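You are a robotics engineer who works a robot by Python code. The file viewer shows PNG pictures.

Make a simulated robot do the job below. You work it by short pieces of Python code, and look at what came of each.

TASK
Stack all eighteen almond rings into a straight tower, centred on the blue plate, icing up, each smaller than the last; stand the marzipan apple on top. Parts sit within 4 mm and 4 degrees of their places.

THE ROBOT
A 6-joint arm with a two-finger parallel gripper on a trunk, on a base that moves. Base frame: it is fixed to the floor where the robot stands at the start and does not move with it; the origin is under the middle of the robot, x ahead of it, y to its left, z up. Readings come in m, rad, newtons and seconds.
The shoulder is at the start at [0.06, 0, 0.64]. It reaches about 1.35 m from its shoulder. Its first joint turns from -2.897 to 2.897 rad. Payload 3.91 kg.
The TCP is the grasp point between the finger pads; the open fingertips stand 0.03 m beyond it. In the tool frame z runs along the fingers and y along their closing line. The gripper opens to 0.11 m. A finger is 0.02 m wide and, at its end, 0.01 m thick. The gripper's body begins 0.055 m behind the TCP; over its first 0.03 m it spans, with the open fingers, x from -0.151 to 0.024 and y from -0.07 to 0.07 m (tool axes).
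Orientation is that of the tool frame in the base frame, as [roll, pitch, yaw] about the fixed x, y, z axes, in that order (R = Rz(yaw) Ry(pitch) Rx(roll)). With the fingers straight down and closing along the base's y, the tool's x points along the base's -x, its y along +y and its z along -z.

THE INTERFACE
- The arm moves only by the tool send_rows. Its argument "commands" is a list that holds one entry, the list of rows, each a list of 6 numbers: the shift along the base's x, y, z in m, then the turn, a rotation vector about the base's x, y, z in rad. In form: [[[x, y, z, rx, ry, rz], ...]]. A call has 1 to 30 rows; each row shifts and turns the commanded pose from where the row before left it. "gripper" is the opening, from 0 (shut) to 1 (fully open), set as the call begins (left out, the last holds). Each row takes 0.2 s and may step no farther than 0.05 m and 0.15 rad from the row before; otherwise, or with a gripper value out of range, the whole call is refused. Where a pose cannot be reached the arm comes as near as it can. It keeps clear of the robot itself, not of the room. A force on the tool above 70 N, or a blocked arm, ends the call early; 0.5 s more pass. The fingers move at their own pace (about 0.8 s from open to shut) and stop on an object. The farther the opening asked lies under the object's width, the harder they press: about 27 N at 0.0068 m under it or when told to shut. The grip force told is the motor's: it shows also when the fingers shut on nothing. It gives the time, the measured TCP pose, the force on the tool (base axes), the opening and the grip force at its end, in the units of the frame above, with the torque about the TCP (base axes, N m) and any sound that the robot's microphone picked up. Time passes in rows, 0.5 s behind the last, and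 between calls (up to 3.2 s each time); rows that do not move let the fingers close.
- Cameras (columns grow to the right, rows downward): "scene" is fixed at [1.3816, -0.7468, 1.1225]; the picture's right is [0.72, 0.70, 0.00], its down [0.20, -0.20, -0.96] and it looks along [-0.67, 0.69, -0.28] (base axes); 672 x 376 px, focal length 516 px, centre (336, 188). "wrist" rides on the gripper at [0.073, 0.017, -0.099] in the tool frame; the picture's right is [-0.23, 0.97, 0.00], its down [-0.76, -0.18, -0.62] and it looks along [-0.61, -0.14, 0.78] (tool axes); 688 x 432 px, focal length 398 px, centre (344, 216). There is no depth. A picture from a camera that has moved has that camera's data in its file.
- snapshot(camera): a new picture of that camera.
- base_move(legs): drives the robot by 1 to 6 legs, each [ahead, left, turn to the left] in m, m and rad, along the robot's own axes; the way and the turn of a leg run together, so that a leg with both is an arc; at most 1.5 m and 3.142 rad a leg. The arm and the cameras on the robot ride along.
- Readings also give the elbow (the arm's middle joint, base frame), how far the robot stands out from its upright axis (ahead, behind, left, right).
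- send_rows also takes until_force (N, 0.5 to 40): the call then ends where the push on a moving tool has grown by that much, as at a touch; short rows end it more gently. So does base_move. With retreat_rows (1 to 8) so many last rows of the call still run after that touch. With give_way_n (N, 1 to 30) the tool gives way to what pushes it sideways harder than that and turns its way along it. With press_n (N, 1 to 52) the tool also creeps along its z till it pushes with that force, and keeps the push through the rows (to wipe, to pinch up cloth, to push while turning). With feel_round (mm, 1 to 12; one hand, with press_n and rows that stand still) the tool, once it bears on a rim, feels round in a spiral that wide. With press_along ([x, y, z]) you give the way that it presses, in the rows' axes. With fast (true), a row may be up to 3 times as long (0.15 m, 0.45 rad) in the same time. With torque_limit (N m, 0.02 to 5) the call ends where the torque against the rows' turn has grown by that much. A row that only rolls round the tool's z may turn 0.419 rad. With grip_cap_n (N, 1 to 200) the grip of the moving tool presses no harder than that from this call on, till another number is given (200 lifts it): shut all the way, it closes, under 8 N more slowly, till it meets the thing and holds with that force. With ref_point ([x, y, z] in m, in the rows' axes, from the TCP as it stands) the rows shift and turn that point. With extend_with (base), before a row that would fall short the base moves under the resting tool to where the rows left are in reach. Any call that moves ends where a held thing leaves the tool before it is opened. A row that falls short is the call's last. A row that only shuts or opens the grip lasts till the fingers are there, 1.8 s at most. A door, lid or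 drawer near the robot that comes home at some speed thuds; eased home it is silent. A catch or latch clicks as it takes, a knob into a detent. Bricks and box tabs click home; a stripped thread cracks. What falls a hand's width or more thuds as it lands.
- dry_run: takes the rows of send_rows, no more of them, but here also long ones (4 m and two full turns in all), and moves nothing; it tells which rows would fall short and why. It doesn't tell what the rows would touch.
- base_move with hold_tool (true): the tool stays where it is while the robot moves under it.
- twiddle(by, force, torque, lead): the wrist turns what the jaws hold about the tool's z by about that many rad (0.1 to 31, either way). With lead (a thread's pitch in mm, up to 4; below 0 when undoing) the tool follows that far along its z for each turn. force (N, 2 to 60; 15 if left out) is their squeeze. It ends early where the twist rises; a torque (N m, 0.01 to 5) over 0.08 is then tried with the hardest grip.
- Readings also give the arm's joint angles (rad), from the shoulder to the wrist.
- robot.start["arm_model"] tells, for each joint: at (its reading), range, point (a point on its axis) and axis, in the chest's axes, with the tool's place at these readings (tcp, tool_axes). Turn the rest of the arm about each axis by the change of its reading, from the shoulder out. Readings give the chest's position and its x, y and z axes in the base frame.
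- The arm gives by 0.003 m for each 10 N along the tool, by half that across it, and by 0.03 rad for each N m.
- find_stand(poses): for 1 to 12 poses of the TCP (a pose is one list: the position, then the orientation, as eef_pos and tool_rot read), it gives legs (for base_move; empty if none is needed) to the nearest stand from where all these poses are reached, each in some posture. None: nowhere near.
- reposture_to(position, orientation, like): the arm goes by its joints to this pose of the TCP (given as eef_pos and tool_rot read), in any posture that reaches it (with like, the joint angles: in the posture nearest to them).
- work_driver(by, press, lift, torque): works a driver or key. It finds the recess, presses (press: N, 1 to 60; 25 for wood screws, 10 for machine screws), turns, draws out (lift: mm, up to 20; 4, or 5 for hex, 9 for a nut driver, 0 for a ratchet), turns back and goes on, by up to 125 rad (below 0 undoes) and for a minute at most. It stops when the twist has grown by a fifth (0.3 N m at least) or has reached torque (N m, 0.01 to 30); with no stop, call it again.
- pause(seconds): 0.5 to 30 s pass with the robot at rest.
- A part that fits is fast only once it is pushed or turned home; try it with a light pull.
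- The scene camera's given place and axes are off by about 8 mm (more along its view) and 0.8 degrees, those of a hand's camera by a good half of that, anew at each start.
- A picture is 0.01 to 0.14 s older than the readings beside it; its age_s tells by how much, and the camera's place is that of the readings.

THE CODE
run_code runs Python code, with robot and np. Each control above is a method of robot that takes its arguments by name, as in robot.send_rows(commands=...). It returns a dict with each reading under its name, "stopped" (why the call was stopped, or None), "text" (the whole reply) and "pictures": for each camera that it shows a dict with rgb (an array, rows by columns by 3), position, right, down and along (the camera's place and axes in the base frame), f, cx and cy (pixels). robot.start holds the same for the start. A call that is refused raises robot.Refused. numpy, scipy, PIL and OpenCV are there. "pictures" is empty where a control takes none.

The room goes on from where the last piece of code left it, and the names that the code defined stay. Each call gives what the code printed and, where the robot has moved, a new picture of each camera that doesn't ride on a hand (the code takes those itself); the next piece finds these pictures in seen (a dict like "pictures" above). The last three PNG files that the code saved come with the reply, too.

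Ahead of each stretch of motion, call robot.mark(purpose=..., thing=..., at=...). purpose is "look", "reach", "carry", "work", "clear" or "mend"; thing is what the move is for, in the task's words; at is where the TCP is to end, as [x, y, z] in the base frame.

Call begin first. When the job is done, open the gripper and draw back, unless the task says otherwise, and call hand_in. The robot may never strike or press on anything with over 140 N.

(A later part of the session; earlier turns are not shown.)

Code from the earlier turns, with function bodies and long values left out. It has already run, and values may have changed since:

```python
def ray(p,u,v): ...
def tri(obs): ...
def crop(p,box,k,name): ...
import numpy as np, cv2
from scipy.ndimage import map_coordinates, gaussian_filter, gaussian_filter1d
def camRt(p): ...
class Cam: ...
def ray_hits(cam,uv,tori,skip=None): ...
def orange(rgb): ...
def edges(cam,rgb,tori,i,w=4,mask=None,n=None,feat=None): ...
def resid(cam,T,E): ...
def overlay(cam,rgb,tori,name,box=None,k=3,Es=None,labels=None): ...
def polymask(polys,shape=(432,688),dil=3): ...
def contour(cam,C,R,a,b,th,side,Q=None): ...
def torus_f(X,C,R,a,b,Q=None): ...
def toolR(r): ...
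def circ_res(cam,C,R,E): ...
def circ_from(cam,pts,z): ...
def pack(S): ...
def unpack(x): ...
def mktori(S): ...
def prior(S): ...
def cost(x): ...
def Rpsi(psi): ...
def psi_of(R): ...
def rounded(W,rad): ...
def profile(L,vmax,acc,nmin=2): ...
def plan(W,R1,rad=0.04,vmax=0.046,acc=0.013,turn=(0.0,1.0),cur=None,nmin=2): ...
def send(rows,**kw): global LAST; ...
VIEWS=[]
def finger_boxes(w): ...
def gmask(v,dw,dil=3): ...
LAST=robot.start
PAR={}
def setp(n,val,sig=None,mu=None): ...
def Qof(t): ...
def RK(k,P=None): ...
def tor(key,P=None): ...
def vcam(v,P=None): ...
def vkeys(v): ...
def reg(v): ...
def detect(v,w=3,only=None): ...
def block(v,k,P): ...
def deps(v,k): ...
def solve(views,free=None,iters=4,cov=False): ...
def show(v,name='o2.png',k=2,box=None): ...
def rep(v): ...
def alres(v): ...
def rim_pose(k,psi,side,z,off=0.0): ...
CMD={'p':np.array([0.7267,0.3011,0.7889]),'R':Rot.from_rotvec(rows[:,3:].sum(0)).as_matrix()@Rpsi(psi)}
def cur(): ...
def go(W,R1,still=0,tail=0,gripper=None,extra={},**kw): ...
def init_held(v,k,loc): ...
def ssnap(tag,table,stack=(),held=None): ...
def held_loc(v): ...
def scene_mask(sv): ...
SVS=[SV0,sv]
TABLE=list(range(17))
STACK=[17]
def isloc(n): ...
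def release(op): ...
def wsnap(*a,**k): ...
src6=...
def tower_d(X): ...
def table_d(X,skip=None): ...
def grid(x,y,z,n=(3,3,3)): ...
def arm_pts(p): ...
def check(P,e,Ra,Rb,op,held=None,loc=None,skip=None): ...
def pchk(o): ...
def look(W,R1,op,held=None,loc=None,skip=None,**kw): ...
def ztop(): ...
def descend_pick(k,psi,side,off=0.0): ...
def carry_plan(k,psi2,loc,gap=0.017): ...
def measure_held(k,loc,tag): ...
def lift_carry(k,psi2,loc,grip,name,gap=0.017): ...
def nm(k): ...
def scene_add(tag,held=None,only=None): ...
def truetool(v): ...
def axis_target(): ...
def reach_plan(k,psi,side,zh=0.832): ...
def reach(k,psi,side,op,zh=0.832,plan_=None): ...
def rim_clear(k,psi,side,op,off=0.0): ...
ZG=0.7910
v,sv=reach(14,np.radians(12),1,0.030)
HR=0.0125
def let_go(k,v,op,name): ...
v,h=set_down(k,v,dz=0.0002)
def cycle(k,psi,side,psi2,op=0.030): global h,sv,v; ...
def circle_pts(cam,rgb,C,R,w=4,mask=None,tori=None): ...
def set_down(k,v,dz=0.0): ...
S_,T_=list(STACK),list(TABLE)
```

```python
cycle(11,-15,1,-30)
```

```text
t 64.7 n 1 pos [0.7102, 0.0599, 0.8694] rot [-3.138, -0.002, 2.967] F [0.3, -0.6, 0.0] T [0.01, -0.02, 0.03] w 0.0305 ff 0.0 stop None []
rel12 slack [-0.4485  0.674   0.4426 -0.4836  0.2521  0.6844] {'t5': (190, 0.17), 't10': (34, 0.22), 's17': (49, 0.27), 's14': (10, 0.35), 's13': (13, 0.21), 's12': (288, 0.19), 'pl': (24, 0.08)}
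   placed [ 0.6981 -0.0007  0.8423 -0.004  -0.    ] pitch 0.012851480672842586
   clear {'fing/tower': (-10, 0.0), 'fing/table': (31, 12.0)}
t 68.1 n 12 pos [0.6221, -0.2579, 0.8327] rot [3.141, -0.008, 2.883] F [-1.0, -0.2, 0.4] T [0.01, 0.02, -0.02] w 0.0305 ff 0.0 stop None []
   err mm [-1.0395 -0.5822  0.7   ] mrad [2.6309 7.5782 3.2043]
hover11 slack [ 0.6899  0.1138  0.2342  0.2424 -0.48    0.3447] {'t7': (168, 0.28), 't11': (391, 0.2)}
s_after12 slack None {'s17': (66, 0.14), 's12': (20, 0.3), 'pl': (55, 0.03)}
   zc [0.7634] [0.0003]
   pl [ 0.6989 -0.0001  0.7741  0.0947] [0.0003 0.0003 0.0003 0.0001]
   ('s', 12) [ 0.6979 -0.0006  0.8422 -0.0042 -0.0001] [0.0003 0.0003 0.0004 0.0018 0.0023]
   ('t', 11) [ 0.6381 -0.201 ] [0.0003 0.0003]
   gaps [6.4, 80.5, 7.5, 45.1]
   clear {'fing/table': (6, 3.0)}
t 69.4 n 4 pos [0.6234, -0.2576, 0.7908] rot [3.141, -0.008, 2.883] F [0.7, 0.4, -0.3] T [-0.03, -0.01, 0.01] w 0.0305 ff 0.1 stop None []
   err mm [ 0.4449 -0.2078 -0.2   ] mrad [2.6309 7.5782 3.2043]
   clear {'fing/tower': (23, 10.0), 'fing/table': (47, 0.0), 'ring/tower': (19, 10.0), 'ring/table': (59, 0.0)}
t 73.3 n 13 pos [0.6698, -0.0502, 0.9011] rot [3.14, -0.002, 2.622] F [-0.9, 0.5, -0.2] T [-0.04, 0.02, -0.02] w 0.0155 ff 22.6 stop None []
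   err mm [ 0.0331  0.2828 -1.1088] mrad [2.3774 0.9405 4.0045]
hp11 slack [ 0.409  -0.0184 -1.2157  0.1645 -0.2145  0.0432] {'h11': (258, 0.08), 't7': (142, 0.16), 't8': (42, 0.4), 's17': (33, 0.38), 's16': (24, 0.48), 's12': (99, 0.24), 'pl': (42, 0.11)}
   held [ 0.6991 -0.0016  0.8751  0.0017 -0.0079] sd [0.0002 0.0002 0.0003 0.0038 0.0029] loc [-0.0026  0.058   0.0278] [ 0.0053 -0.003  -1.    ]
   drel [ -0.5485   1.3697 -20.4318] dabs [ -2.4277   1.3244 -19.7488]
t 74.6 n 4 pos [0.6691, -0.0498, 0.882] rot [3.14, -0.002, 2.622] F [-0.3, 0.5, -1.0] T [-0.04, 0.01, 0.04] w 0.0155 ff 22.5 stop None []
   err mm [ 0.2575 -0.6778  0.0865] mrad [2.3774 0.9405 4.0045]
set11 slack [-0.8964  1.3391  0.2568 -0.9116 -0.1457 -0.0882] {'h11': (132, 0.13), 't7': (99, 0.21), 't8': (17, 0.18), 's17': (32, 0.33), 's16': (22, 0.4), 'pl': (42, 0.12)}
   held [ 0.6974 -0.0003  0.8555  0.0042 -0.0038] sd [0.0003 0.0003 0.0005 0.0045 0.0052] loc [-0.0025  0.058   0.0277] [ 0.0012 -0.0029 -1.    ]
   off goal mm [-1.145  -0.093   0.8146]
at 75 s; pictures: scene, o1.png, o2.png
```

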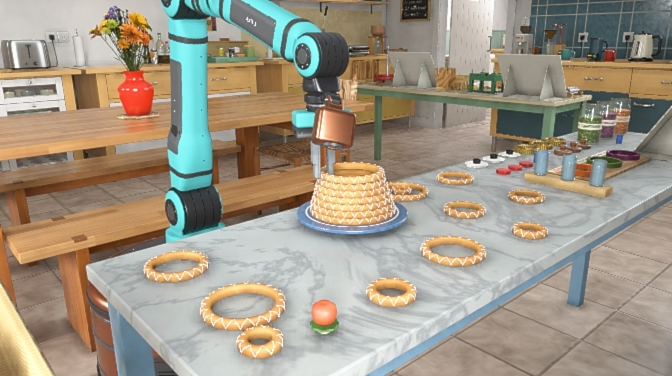

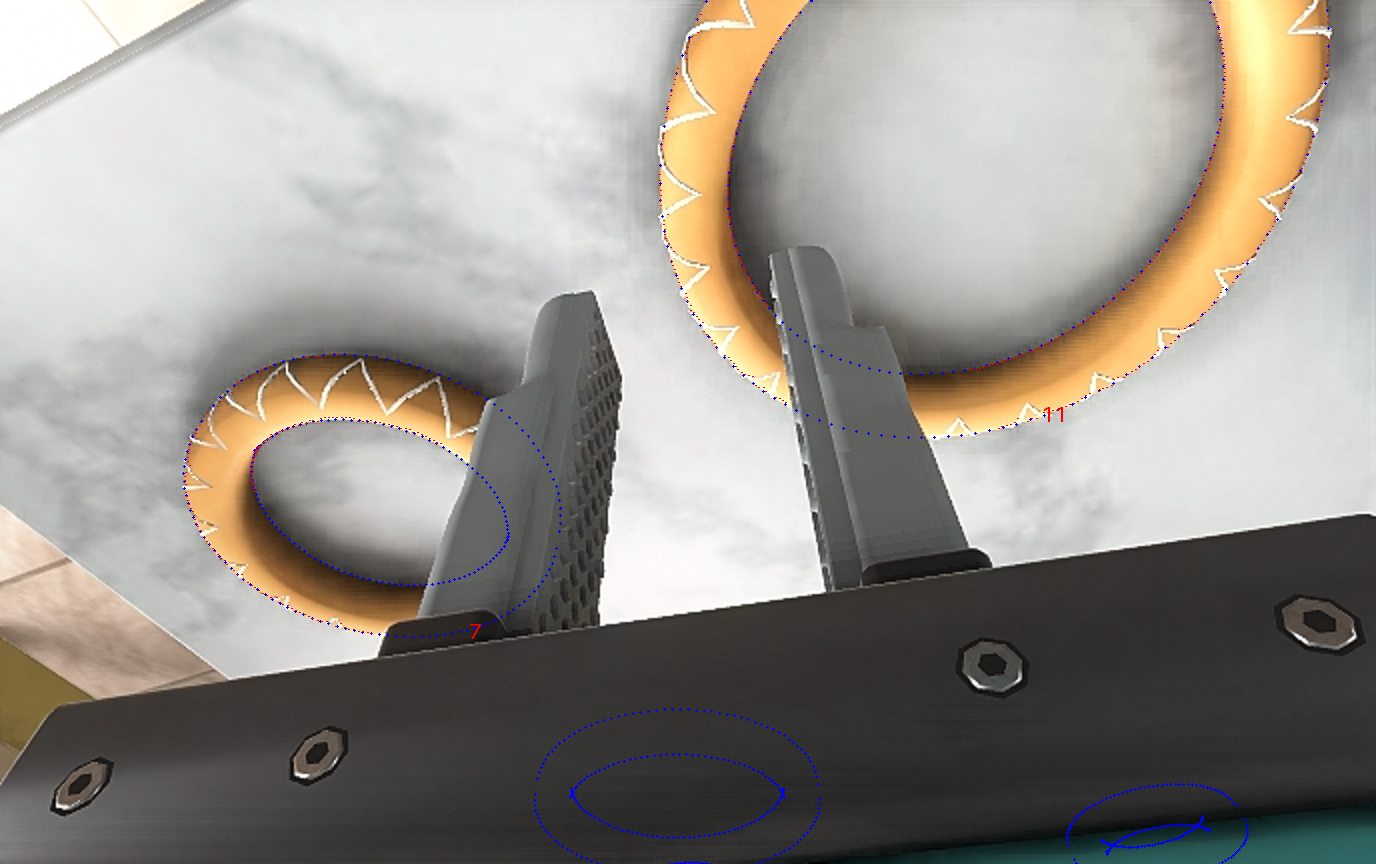

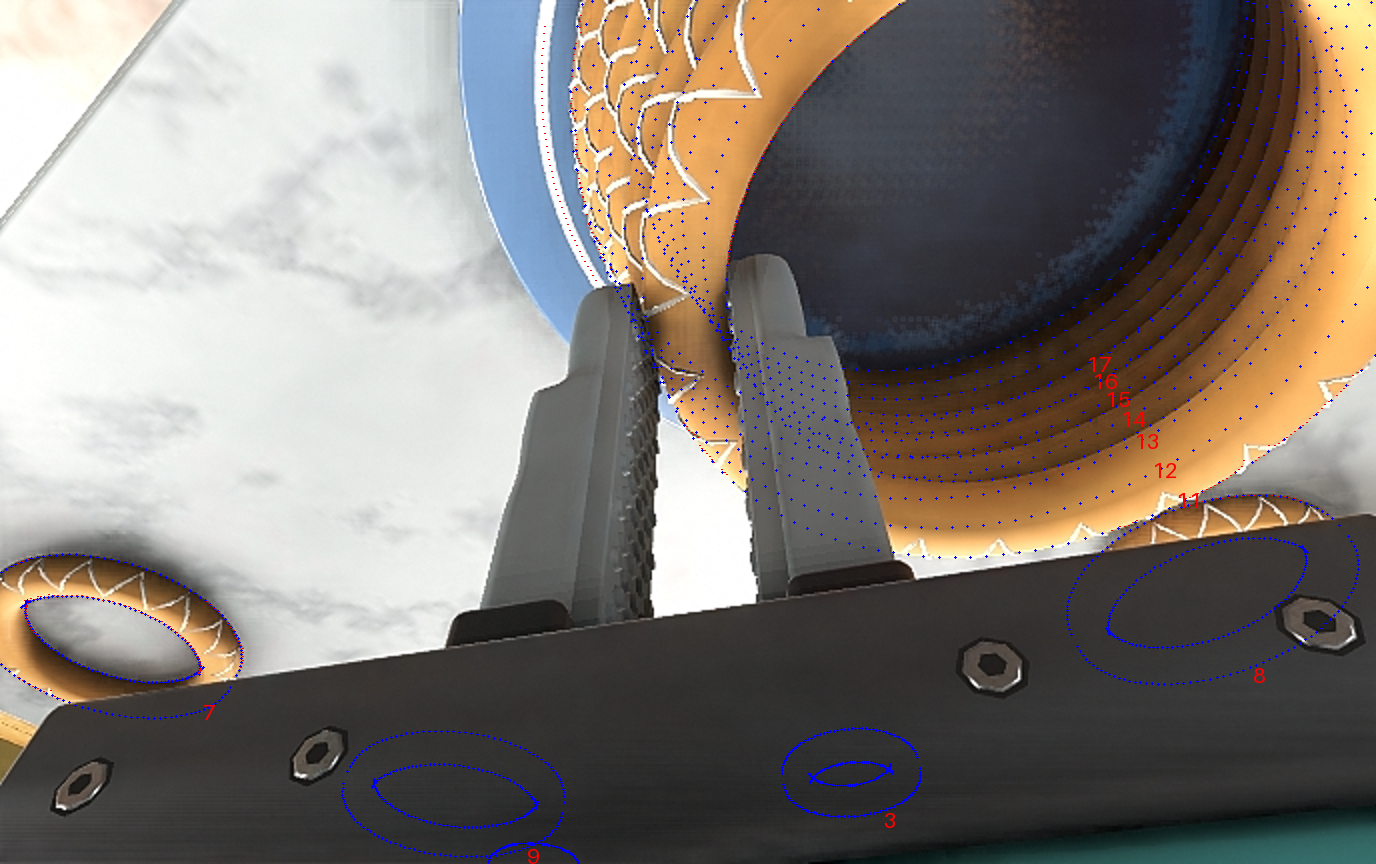

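```python
def axis_target(): return 0.8*PAR['pl'][:2]+0.2*PAR[('s',STACK[-1])][:2]+[0.0006,0.0002]
print(rim_clear(10,np.radians(-50),-1,0.030))
cycle(10,-50,-1,-35)
```

```text
[6.3, 5.7, 7.5, 45.7]
t 75.2 n 1 pos [0.6686, -0.0498, 0.8826] rot [3.14, -0.002, 2.622] F [0.9, 0.1, 0.4] T [0.01, -0.01, -0.01] w 0.0304 ff 0.0 stop None []
rel11 slack [-0.4776  0.1174  0.3484  0.3488  0.3244  0.034 ] {'t7': (82, 0.15), 't8': (18, 0.14), 's17': (34, 0.66), 's16': (30, 0.44), 's12': (16, 0.41), 's11': (189, 0.13), 'pl': (40, 0.11), 's15': (10, 0.36), 's14': (12, 0.31), 's13': (14, 0.67)}
   placed [ 0.6974 -0.0005  0.8545  0.0009 -0.0004] pitch 0.012308549089478205
   clear {'fing/tower': (-9, 0.0), 'fing/table': (31, 12.0), 'body/tower': (57, 12.0)}
t 78.9 n 12 pos [0.7121, 0.242, 0.8327] rot [-3.141, -0.006, 2.27] F [-0.1, -0.2, -0.5] T [0.0, 0.01, 0.03] w 0.0304 ff 0.0 stop None []
   err mm [ 0.1589 -0.6422  0.7   ] mrad [4.213  4.313  1.0737]
hover10 slack [-0.6362  0.7648  0.777  -0.2357  0.2181  0.5714] {'t0': (154, 0.33), 't5': (54, 0.19), 't10': (441, 0.18), 'pl': (43, 0.04)}
s_after11 slack None {'s17': (61, 0.12), 's11': (25, 0.36), 'pl': (51, 0.04)}
   zc [0.7633] [0.0003]
   pl [0.6992 0.     0.774  0.0947] [0.0003 0.0002 0.0003 0.0001]
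   ('s', 11) [ 0.6977 -0.0005  0.8544  0.0008 -0.0002] [0.0004 0.0003 0.0004 0.0028 0.003 ]
   ('t', 10) [0.6704 0.2077] [0.0003 0.0003]
   gaps [6.3, 5.7, 7.5, 45.7]
   clear {'fing/table': (5, 2.75), 'body/tower': (45, 4.0)}
t 80.2 n 4 pos [0.7117, 0.2416, 0.7927] rot [-3.141, -0.006, 2.27] F [-0.1, -0.3, -0.4] T [0.03, -0.02, 0.04] w 0.0304 ff 0.0 stop None []
   err mm [-0.5513 -1.2884  1.7   ] mrad [4.213  4.313  1.0737]
   clear {'fing/tower': (23, 10.0), 'fing/table': (13, 0.0), 'body/tower': (45, 0.0), 'ring/tower': (19, 10.0), 'ring/table': (16, 1.25)}
t 84.0 n 13 pos [0.7312, 0.0442, 0.9159] rot [3.141, -0.005, 2.534] F [0.7, 0.2, 0.2] T [0.01, -0.04, 0.01] w 0.0157 ff 27.5 stop None []
   err mm [ 0.7764 -0.4694  1.4664] mrad [3.3472 3.7613 3.2711]
hp10 slack [-0.618   0.0495 -0.1831 -1.1129  0.4774 -0.3109] {'h10': (374, 0.26), 't2': (14, 0.37), 't5': (89, 0.17), 't7': (52, 0.19), 't8': (74, 0.32), 's17': (41, 0.36), 's11': (81, 0.22), 'pl': (33, 0.07)}
   held [ 0.6996 -0.0019  0.8873 -0.0036  0.0042] sd [0.0002 0.0002 0.0002 0.0019 0.0026] loc [-0.0018 -0.0544  0.0283] [ 0.003   0.0062 -1.    ]
   drel [ -0.1344   2.0632 -20.3456] dabs [ -1.174    1.0432 -19.1809]
t 85.3 n 4 pos [0.73, 0.0453, 0.8949] rot [3.141, -0.005, 2.534] F [-0.4, 0.6, -0.7] T [-0.01, -0.02, -0.03] w 0.0157 ff 27.0 stop None []
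   err mm [-0.0813 -1.2285  0.579 ] mrad [3.3472 3.7613 3.2711]
set10 slack [-0.8299 -0.3504 -0.0855  0.8475  1.1621  0.838 ] {'h10': (250, 0.19), 't5': (92, 0.2), 't7': (20, 0.78), 't8': (20, 0.06), 's17': (47, 0.28), 's13': (14, 0.12), 's11': (15, 0.44), 'pl': (32, 0.06)}
   held [ 0.6986  0.0011  0.8676 -0.0002  0.0084] sd [0.0001 0.0002 0.0002 0.0021 0.0027] loc [-0.0018 -0.0543  0.0282] [-0.0017  0.0043 -1.    ]
   off goal mm [-0.9177  0.9896  0.6198]
at 85 s; pictures: scene, o1.png, o2.png
```

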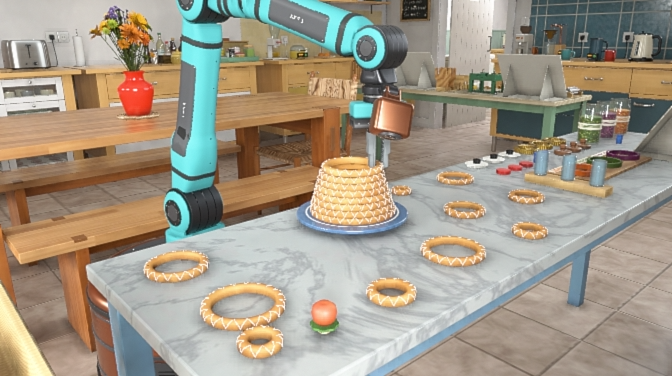

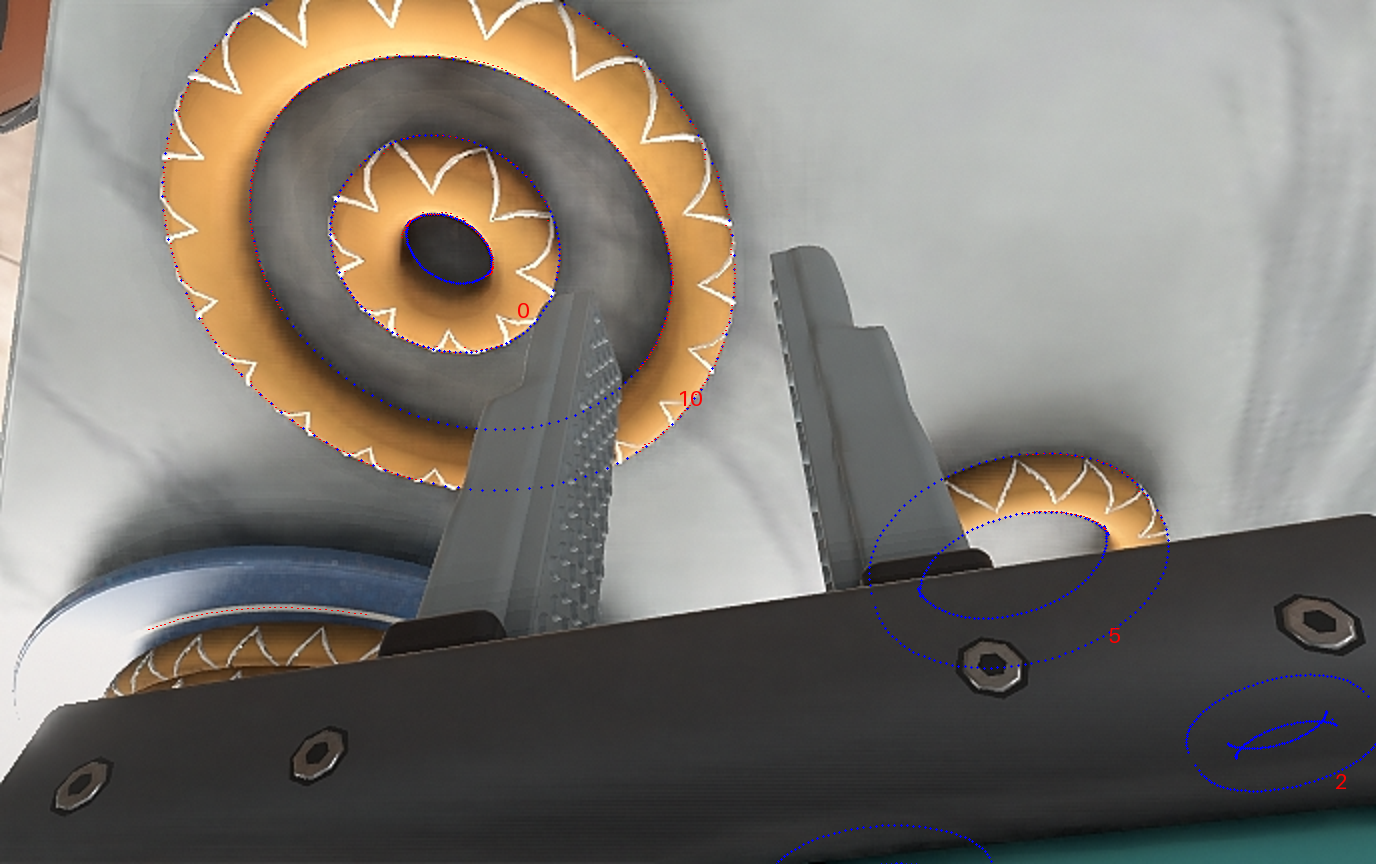

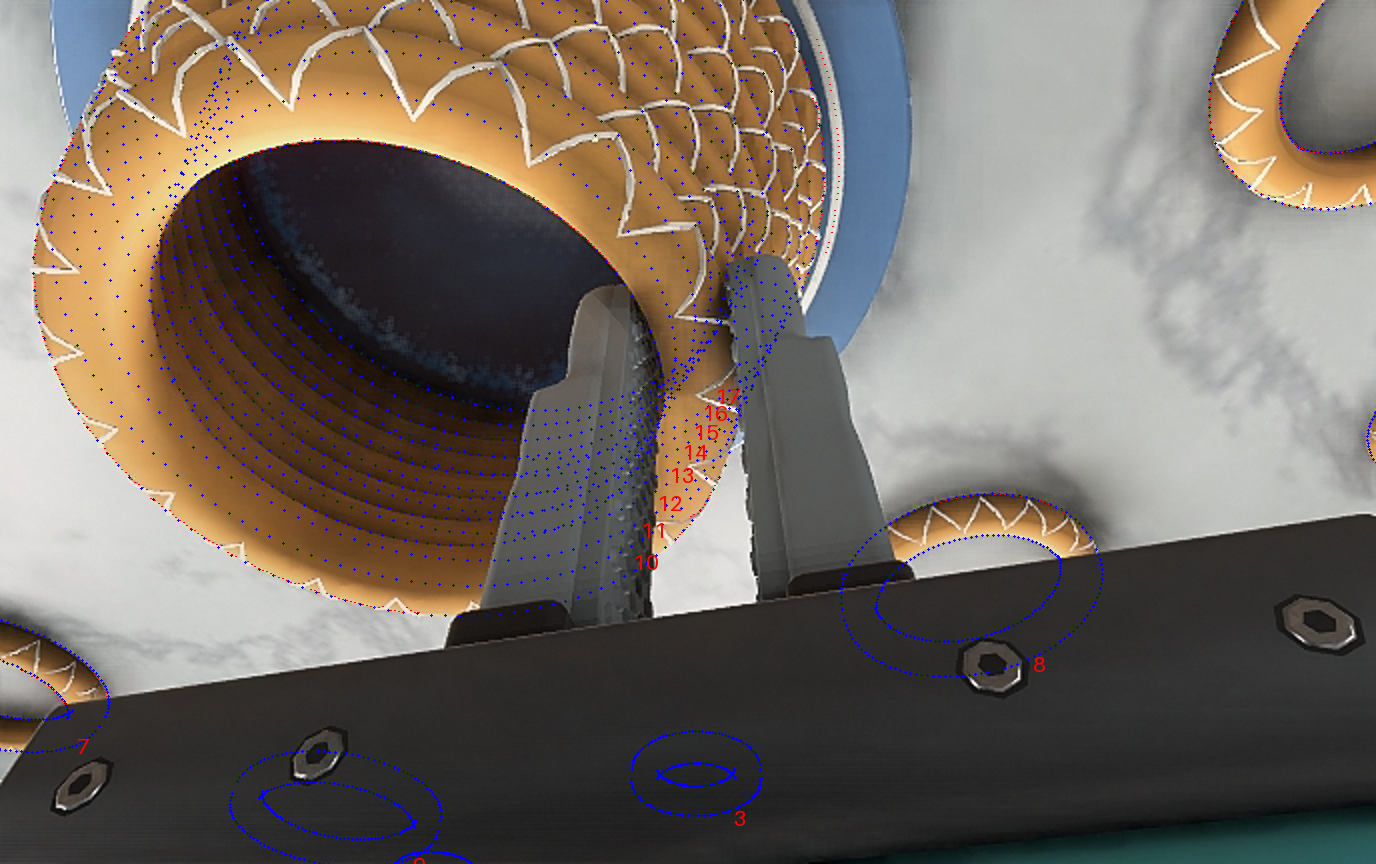

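```python
cycle(9,-15,-1,-5)
```

```text
t 85.8 n 1 pos [0.7296, 0.0455, 0.8947] rot [-3.14, -0.005, 2.534] F [-0.5, 0.3, -0.2] T [0.01, 0.01, -0.04] w 0.0305 ff 0.1 stop None []
rel10 slack [-1.0354 -0.0388  0.441   0.5478  0.905   0.8418] {'t5': (89, 0.23), 't7': (21, 0.53), 't8': (11, 0.13), 's17': (41, 0.38), 's14': (8, 1.25), 's13': (19, 0.2), 's12': (15, 0.16), 's11': (21, 0.5), 's10': (301, 0.17), 'pl': (30, 0.07)}
   placed [ 0.6988  0.0005  0.867  -0.0033  0.0025] pitch 0.012582916690894064
   clear {'fing/tower': (-9, 0.0), 'fing/table': (31, 14.0)}
t 89.6 n 14 pos [0.8516, -0.3286, 0.8329] rot [3.14, -0.002, 2.877] F [0.0, 0.1, 0.2] T [-0.02, -0.02, -0.01] w 0.0305 ff 0.0 stop None []
   err mm [-1.7161 -0.7201  0.9   ] mrad [ 2.0581  1.5168 -2.7949]
hover9 slack [-0.6585 -0.8731 -0.0199  0.6673  0.1207 -0.1081] {'t1': (16, 0.31), 't3': (119, 0.25), 't9': (411, 0.23)}
s_after10 slack None {'s17': (13, 0.15)}
   zc [0.7633] [0.0003]
   pl [0.6994 0.     0.774  0.0947] [0.0002 0.0002 0.0003 0.0001]
   ('s', 10) [ 0.6991  0.0005  0.8669 -0.0033  0.0025] [0.0003 0.0003 0.0003 0.0018 0.0021]
   ('t', 9) [ 0.8406 -0.3771] [0.0004 0.0004]
   gaps [6.1, 66.9, 7.5, 89.9]
   clear {'fing/table': (6, 2.75), 'body/table': (31, 4.0)}
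t 90.9 n 4 pos [0.8525, -0.328, 0.7928] rot [3.14, -0.002, 2.877] F [0.9, -0.6, -0.2] T [0.0, 0.01, 0.01] w 0.0305 ff 0.1 stop None []
   err mm [-1.2614 -0.0873  1.8   ] mrad [ 2.0581  1.5168 -2.7949]
   clear {'fing/tower': (23, 14.0), 'body/table': (31, 0.0), 'ring/tower': (19, 14.0), 'ring/table': (11, 0.0)}
t 95.7 n 17 pos [0.7036, 0.0507, 0.9282] rot [3.141, -0.002, 3.058] F [1.2, 0.2, -0.2] T [0.04, -0.02, -0.01] w 0.0154 ff 26.6 stop None []
   err mm [-0.1997  0.1238  1.2733] mrad [0.7611 1.9421 3.6732]
hp9 slack [-0.2653 -0.0594  0.214   0.0434 -0.3136  0.8151] {'h9': (324, 0.26), 't5': (221, 0.15), 't8': (24, 0.18), 's17': (45, 0.16), 's13': (9, 1.21), 's12': (8, 1.44), 's11': (12, 0.16), 's10': (62, 0.21)}
   held [ 0.6999  0.0008  0.8996 -0.0065 -0.0031] sd [0.0002 0.0002 0.0002 0.0026 0.0028] loc [-0.002  -0.0506  0.0289] [ 0.0033  0.0058 -1.    ]
   drel [ -0.0278  -0.4709 -20.1363] dabs [ -1.4585   0.3413 -18.6116]
t 97.3 n 4 pos [0.7028, 0.0507, 0.9088] rot [3.141, -0.002, 3.058] F [0.2, 0.0, -0.2] T [0.01, -0.04, -0.04] w 0.0154 ff 26.9 stop None []
   err mm [-0.6858  0.4322  1.7046] mrad [0.7611 1.9421 3.6732]
set9 slack [ 0.783  -0.7934 -0.4496  0.6583  1.1361 -0.4717] {'h9': (235, 0.36), 't5': (232, 0.19), 's17': (44, 0.18), 's13': (9, 0.29), 's11': (18, 0.22), 't8': (8, 0.08), 's12': (8, 0.64), 'pl': (16, 0.09)}
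   held [ 0.6995 -0.001   0.8794 -0.0055 -0.0002] sd [0.0002 0.0002 0.0003 0.0029 0.0029] loc [-0.0019 -0.0506  0.0289] [ 0.0018  0.0052 -1.    ]
   off goal mm [-0.3913 -1.3029 -0.0153]
at 97 s; pictures: scene, o1.png, o2.png
```

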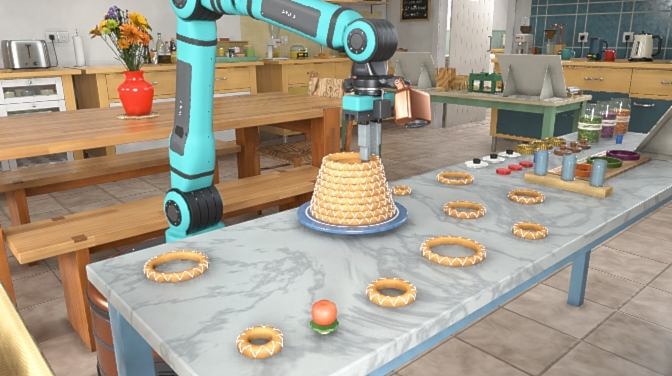

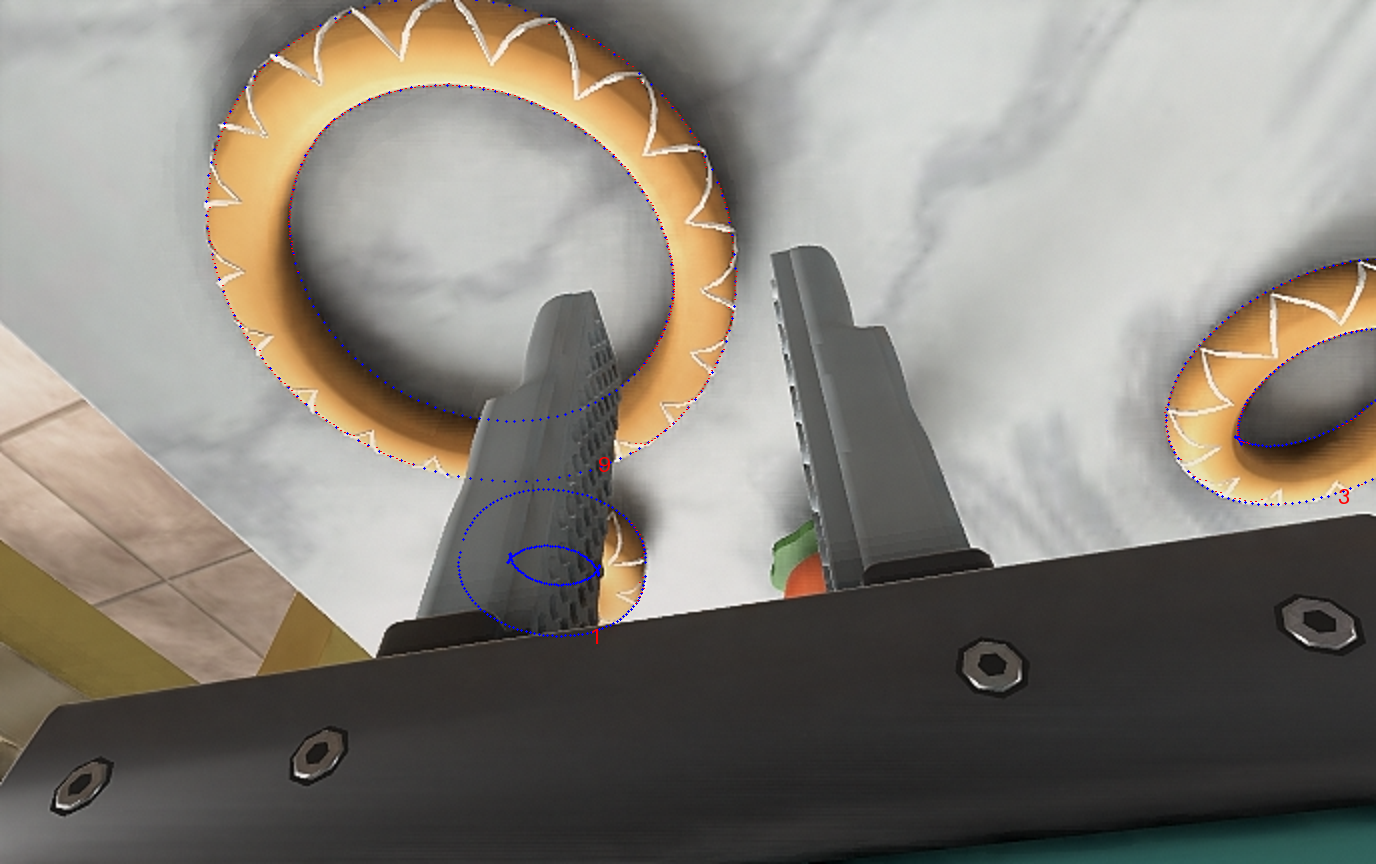

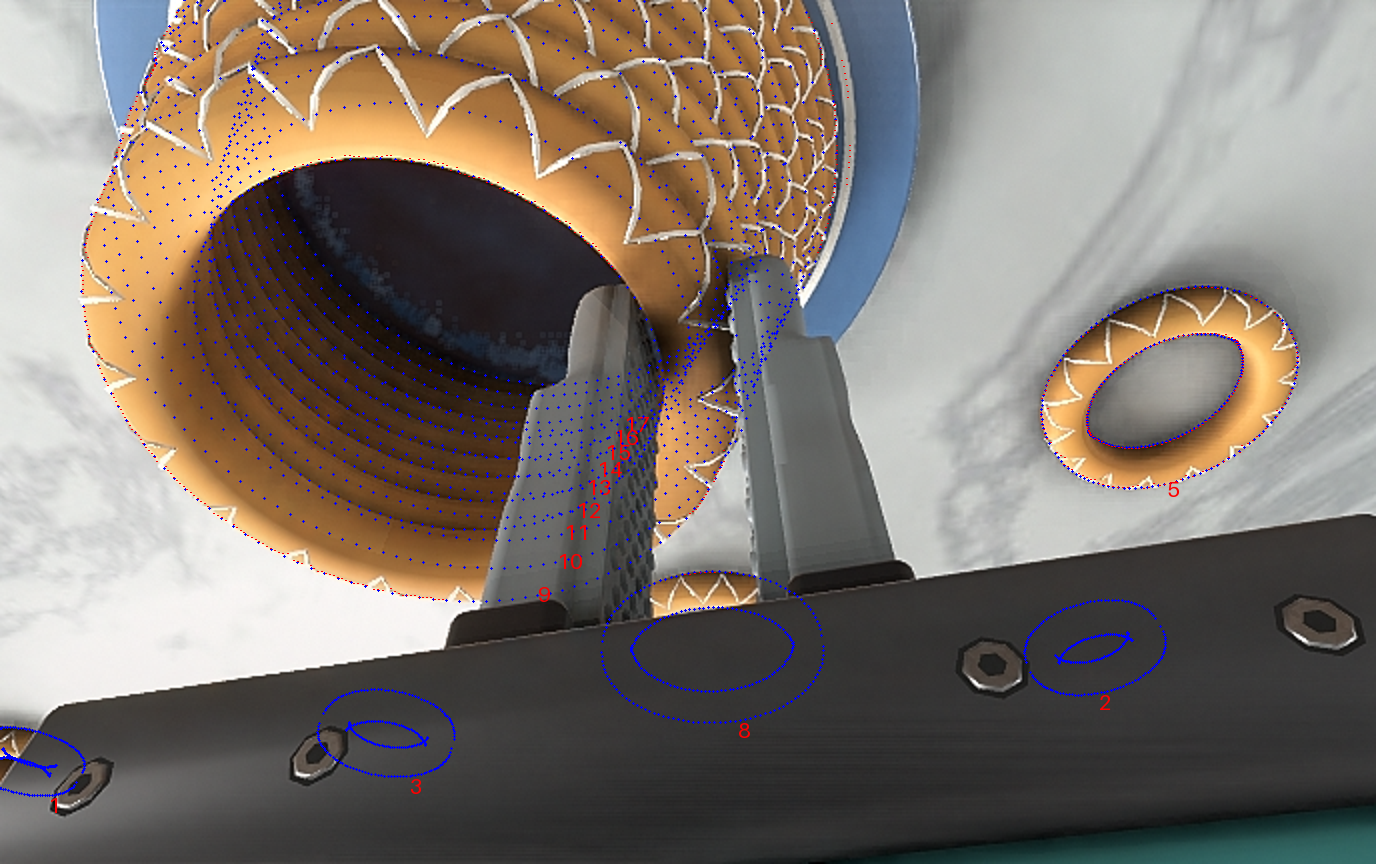

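```python
cycle(8,-5,-1,-5)
```

```text
t 97.9 n 1 pos [0.7023, 0.0509, 0.9085] rot [-3.14, -0.002, 3.058] F [0.3, 0.5, 0.4] T [-0.02, -0.04, -0.03] w 0.0306 ff 0.0 stop None []
rel9 slack [ 1.2778 -0.7503 -0.4709  0.7595  1.2572 -0.5081] {'t5': (223, 0.21), 't8': (24, 0.12), 's17': (40, 0.16), 's13': (13, 0.4), 's12': (10, 0.41), 's11': (19, 0.24), 's10': (24, 0.3), 's9': (261, 0.31), 'pl': (15, 0.08)}
   placed [ 0.6997 -0.0004  0.8795 -0.0034 -0.0019] pitch 0.012612049967171579
   clear {'fing/tower': (-9, 0.0), 'fing/table': (31, 11.0)}
t 100.6 n 11 pos [0.953, 0.03, 0.8332] rot [-3.14, -0.003, 3.058] F [0.4, 0.4, -0.3] T [0.02, 0.0, 0.01] w 0.0306 ff 0.1 stop None []
   err mm [-1.102  -1.7909  1.2   ] mrad [-1.3309  3.125   3.6762]
hover8 slack [ 0.2839  0.4965 -0.1427 -0.0121  0.4344 -0.3336] {'t2': (127, 0.24), 't3': (15, 0.33), 't8': (414, 0.22)}
s_after9 slack None {'s17': (62, 0.12), 's9': (25, 0.42), 'pl': (54, 0.04)}
   zc [0.7633] [0.0002]
   pl [ 0.6994 -0.      0.774   0.0947] [0.0002 0.0002 0.0003 0.0001]
   ('s', 9) [ 0.6997 -0.0005  0.8795 -0.0035 -0.0018] [0.0003 0.0003 0.0003 0.0021 0.0024]
   ('t', 8) [ 0.9499 -0.0153] [0.0003 0.0003]
   gaps [6.0, 122.6, 7.5, 83.5]
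   clear {'fing/table': (6, 2.75)}
t 101.9 n 4 pos [0.9544, 0.0313, 0.7912] rot [-3.14, -0.003, 3.058] F [0.3, -0.4, 0.8] T [-0.02, -0.03, -0.02] w 0.0306 ff 0.1 stop None []
   err mm [ 0.3547 -0.4266  0.2   ] mrad [-1.3309  3.125   3.6762]
   clear {'fing/tower': (23, 11.0), 'ring/tower': (19, 11.0)}
t 105.6 n 14 pos [0.7034, 0.0479, 0.9403] rot [3.141, -0.006, 3.059] F [0.3, 0.5, -0.6] T [0.01, -0.01, 0.02] w 0.0134 ff 15.6 stop None []
   err mm [-0.082   1.1132  0.7948] mrad [1.0995 5.9281 4.672 ]
hp8 slack [ 0.5146  1.1703 -0.0513 -0.8142  0.6041  0.4289] {'h8': (300, 0.29), 't5': (227, 0.17), 's17': (42, 0.14), 's11': (16, 0.5), 's9': (57, 0.14)}
   held [ 0.701  -0.      0.9133 -0.0092 -0.0025] sd [0.0002 0.0002 0.0002 0.0029 0.0031] loc [-0.0016 -0.0464  0.0278] [ 0.007   0.0079 -0.9999]
   drel [ -0.9211   0.0981 -21.2532] dabs [ -0.951   -0.3075 -19.7027]
t 106.8 n 4 pos [0.7031, 0.0461, 0.9202] rot [3.141, -0.006, 3.061] F [-0.7, 1.0, -0.7] T [0.01, 0.0, 0.02] w 0.0134 ff 16.2 stop None []
   err mm [ 0.5451 -0.7038  1.6379] mrad [1.0936 5.9292 6.672 ]
set8 slack [-0.4714 -0.7506 -0.0633  0.6508 -1.0958 -0.0685] {'h8': (206, 0.33), 't5': (221, 0.22), 's17': (49, 0.18), 's11': (18, 0.25)}
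   held [ 0.6992 -0.0005  0.8924 -0.0042  0.0023] sd [0.0002 0.0002 0.0003 0.0032 0.0035] loc [-0.0016 -0.0463  0.0276] [ 0.0023  0.0056 -1.    ]
   off goal mm [-0.878  -0.5482  0.3613]
at 107 s; pictures: scene, o1.png, o2.png
```

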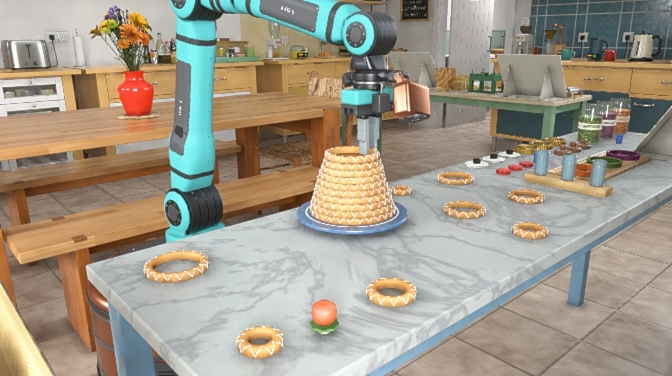

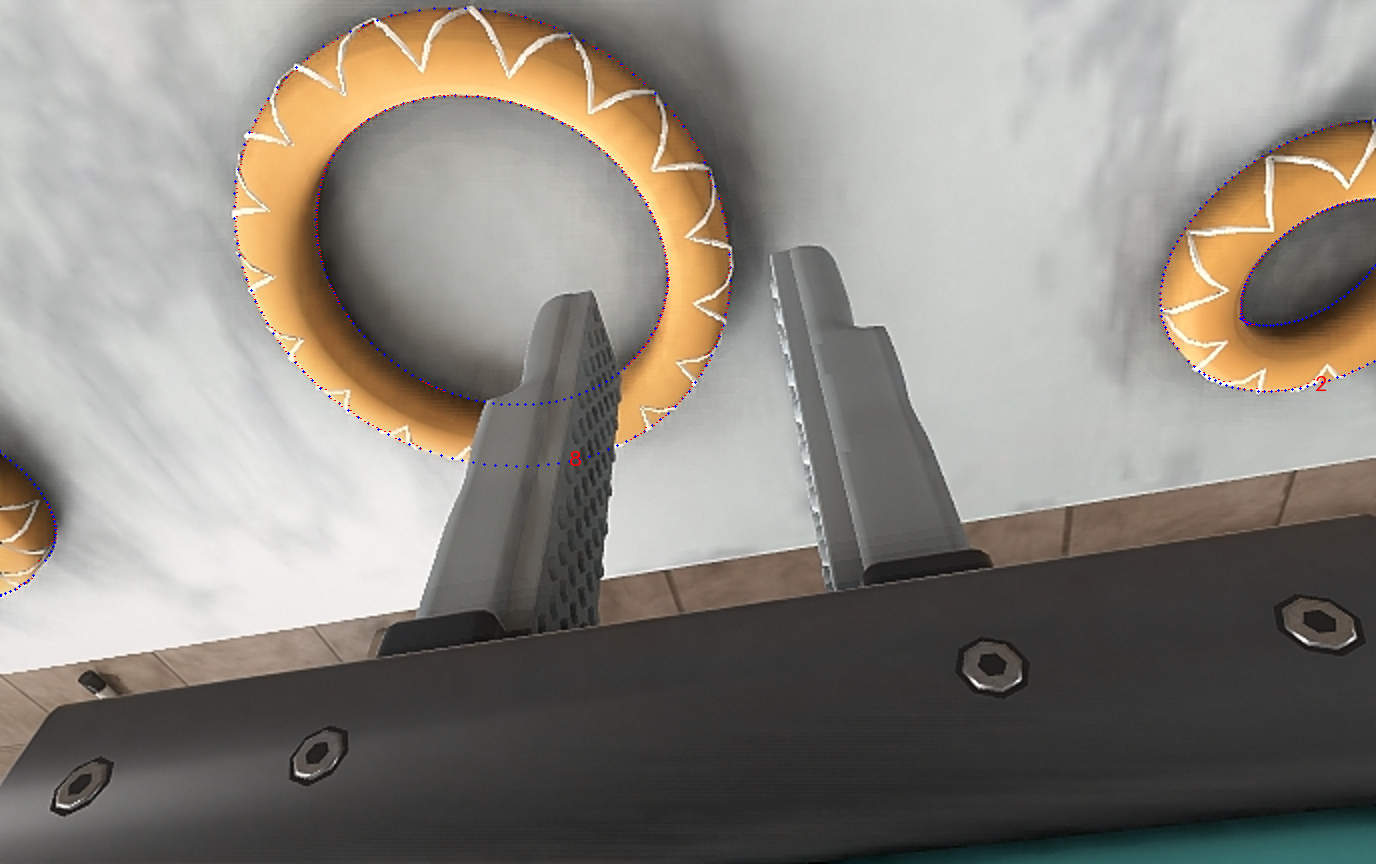

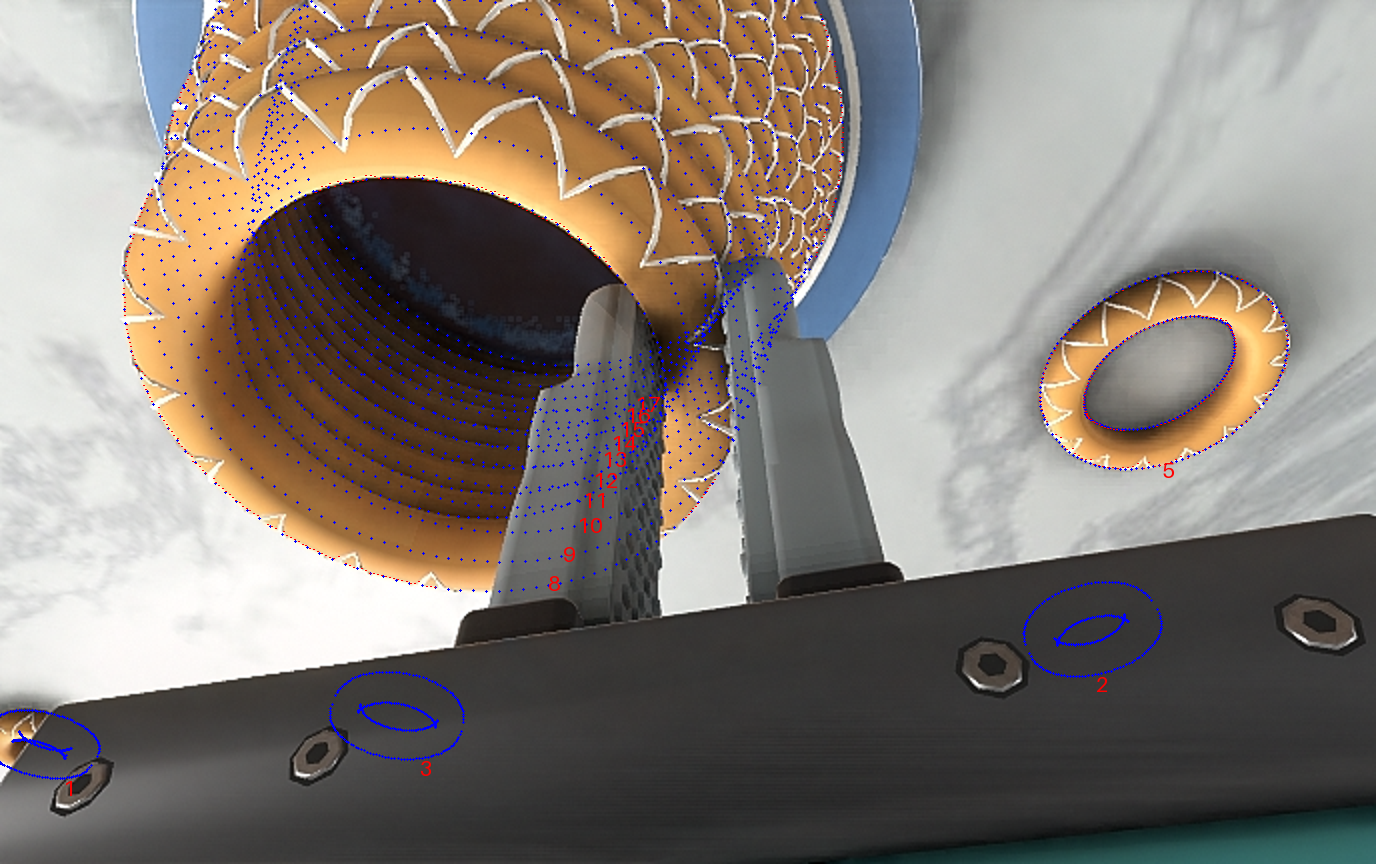

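```python
cycle(7,-10,-1,0)
```

```text
t 107.4 n 1 pos [0.703, 0.0467, 0.9206] rot [3.141, -0.006, 3.061] F [0.6, 0.0, -1.2] T [0.01, -0.02, 0.0] w 0.0302 ff 0.1 stop None []
rel8 slack [-0.3502  0.5496 -1.2281  0.005   0.0692 -0.2273] {'t5': (226, 0.17), 's17': (42, 0.25), 's11': (20, 0.31), 's10': (19, 0.88), 's9': (22, 0.68), 's8': (241, 0.33), 's13': (9, 1.29), 's12': (8, 1.26)}
   placed [ 0.6986 -0.0004  0.892  -0.0033 -0.003 ] pitch 0.012451507653435945
   clear {'fing/tower': (-10, 0.0), 'fing/table': (31, 14.0)}
t 111.5 n 14 pos [0.6638, -0.333, 0.8343] rot [-3.137, -0.003, 2.969] F [0.2, -0.7, 0.0] T [0.04, -0.01, -0.02] w 0.0302 ff 0.2 stop None []
   err mm [ 0.1379 -0.085   2.3   ] mrad [-4.0056  3.748   1.9472]
hover7 slack [-0.4241 -0.8063  0.4645  0.4663 -0.0275  0.1534] {'t7': (372, 0.33)}
s_after8 slack None {'s17': (62, 0.14), 's8': (20, 0.38), 'pl': (56, 0.03)}
   zc [0.7633] [0.0002]
   pl [0.6994 0.     0.774  0.0947] [0.0002 0.0002 0.0003 0.0001]
   ('s', 8) [ 0.6986 -0.0004  0.892  -0.0032 -0.0029] [0.0003 0.0003 0.0003 0.0022 0.0026]
   ('t', 7) [ 0.6562 -0.3756] [0.0003 0.0003]
   gaps [5.8, 237.8, 7.5, 242.4]
   clear {'fing/table': (6, 3.0)}
t 112.8 n 4 pos [0.6627, -0.3329, 0.7926] rot [-3.137, -0.003, 2.969] F [0.0, 0.7, 0.4] T [-0.01, 0.05, 0.01] w 0.0302 ff 0.1 stop None []
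   err mm [-1.0674 -0.0811  1.6   ] mrad [-4.0056  3.748   1.9472]
   clear {'fing/tower': (23, 14.0), 'ring/tower': (19, 14.0)}
t 117.8 n 17 pos [0.6985, 0.0437, 0.9522] rot [-3.139, 0.003, 3.139] F [0.2, -0.5, -0.1] T [0.04, -0.03, 0.04] w 0.0136 ff 16.8 stop None []
   err mm [-0.8914  0.47    0.2079] mrad [-2.5965 -2.9966 -2.5965]
hp7 slack [ 0.1245  0.3607 -0.1344  0.2579  0.7751 -0.5502] {'h7': (238, 0.31), 't3': (24, 0.27), 't5': (213, 0.18), 's17': (39, 0.22), 's13': (8, 0.45), 's11': (13, 0.32), 's8': (34, 0.2), 's12': (8, 0.41)}
   held [ 0.6981  0.0004  0.9229 -0.0055 -0.0089] sd [0.0002 0.0002 0.0003 0.0035 0.0034] loc [-0.0005 -0.0427  0.029 ] [ 0.0055  0.0052 -1.    ]
   drel [  1.6879  -0.302  -18.3649] dabs [ -0.0337  -0.4093 -18.4536]
t 119.0 n 4 pos [0.6995, 0.0419, 0.9335] rot [-3.139, 0.003, 3.139] F [0.6, 0.0, -1.0] T [0.04, -0.02, 0.0] w 0.0136 ff 17.2 stop None []
   err mm [-1.235  -1.0066 -0.1095] mrad [-2.5965 -2.9966 -2.5965]
set7 slack [-0.2673 -0.0843 -0.6549  0.0944  0.1112  0.0694] {'h7': (180, 0.18), 't5': (207, 0.17), 's17': (43, 0.21), 's12': (8, 0.5), 's11': (18, 0.21), 's8': (15, 0.5), 's13': (8, 0.62)}
   held [ 0.6996 -0.0009  0.9053 -0.0022 -0.0073] sd [0.0002 0.0002 0.0003 0.0036 0.0037] loc [-0.0005 -0.0428  0.029 ] [ 0.0037  0.0028 -1.    ]
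   off goal mm [-0.2032 -1.0493  0.7814]
at 119 s; pictures: scene, o1.png, o2.png
```

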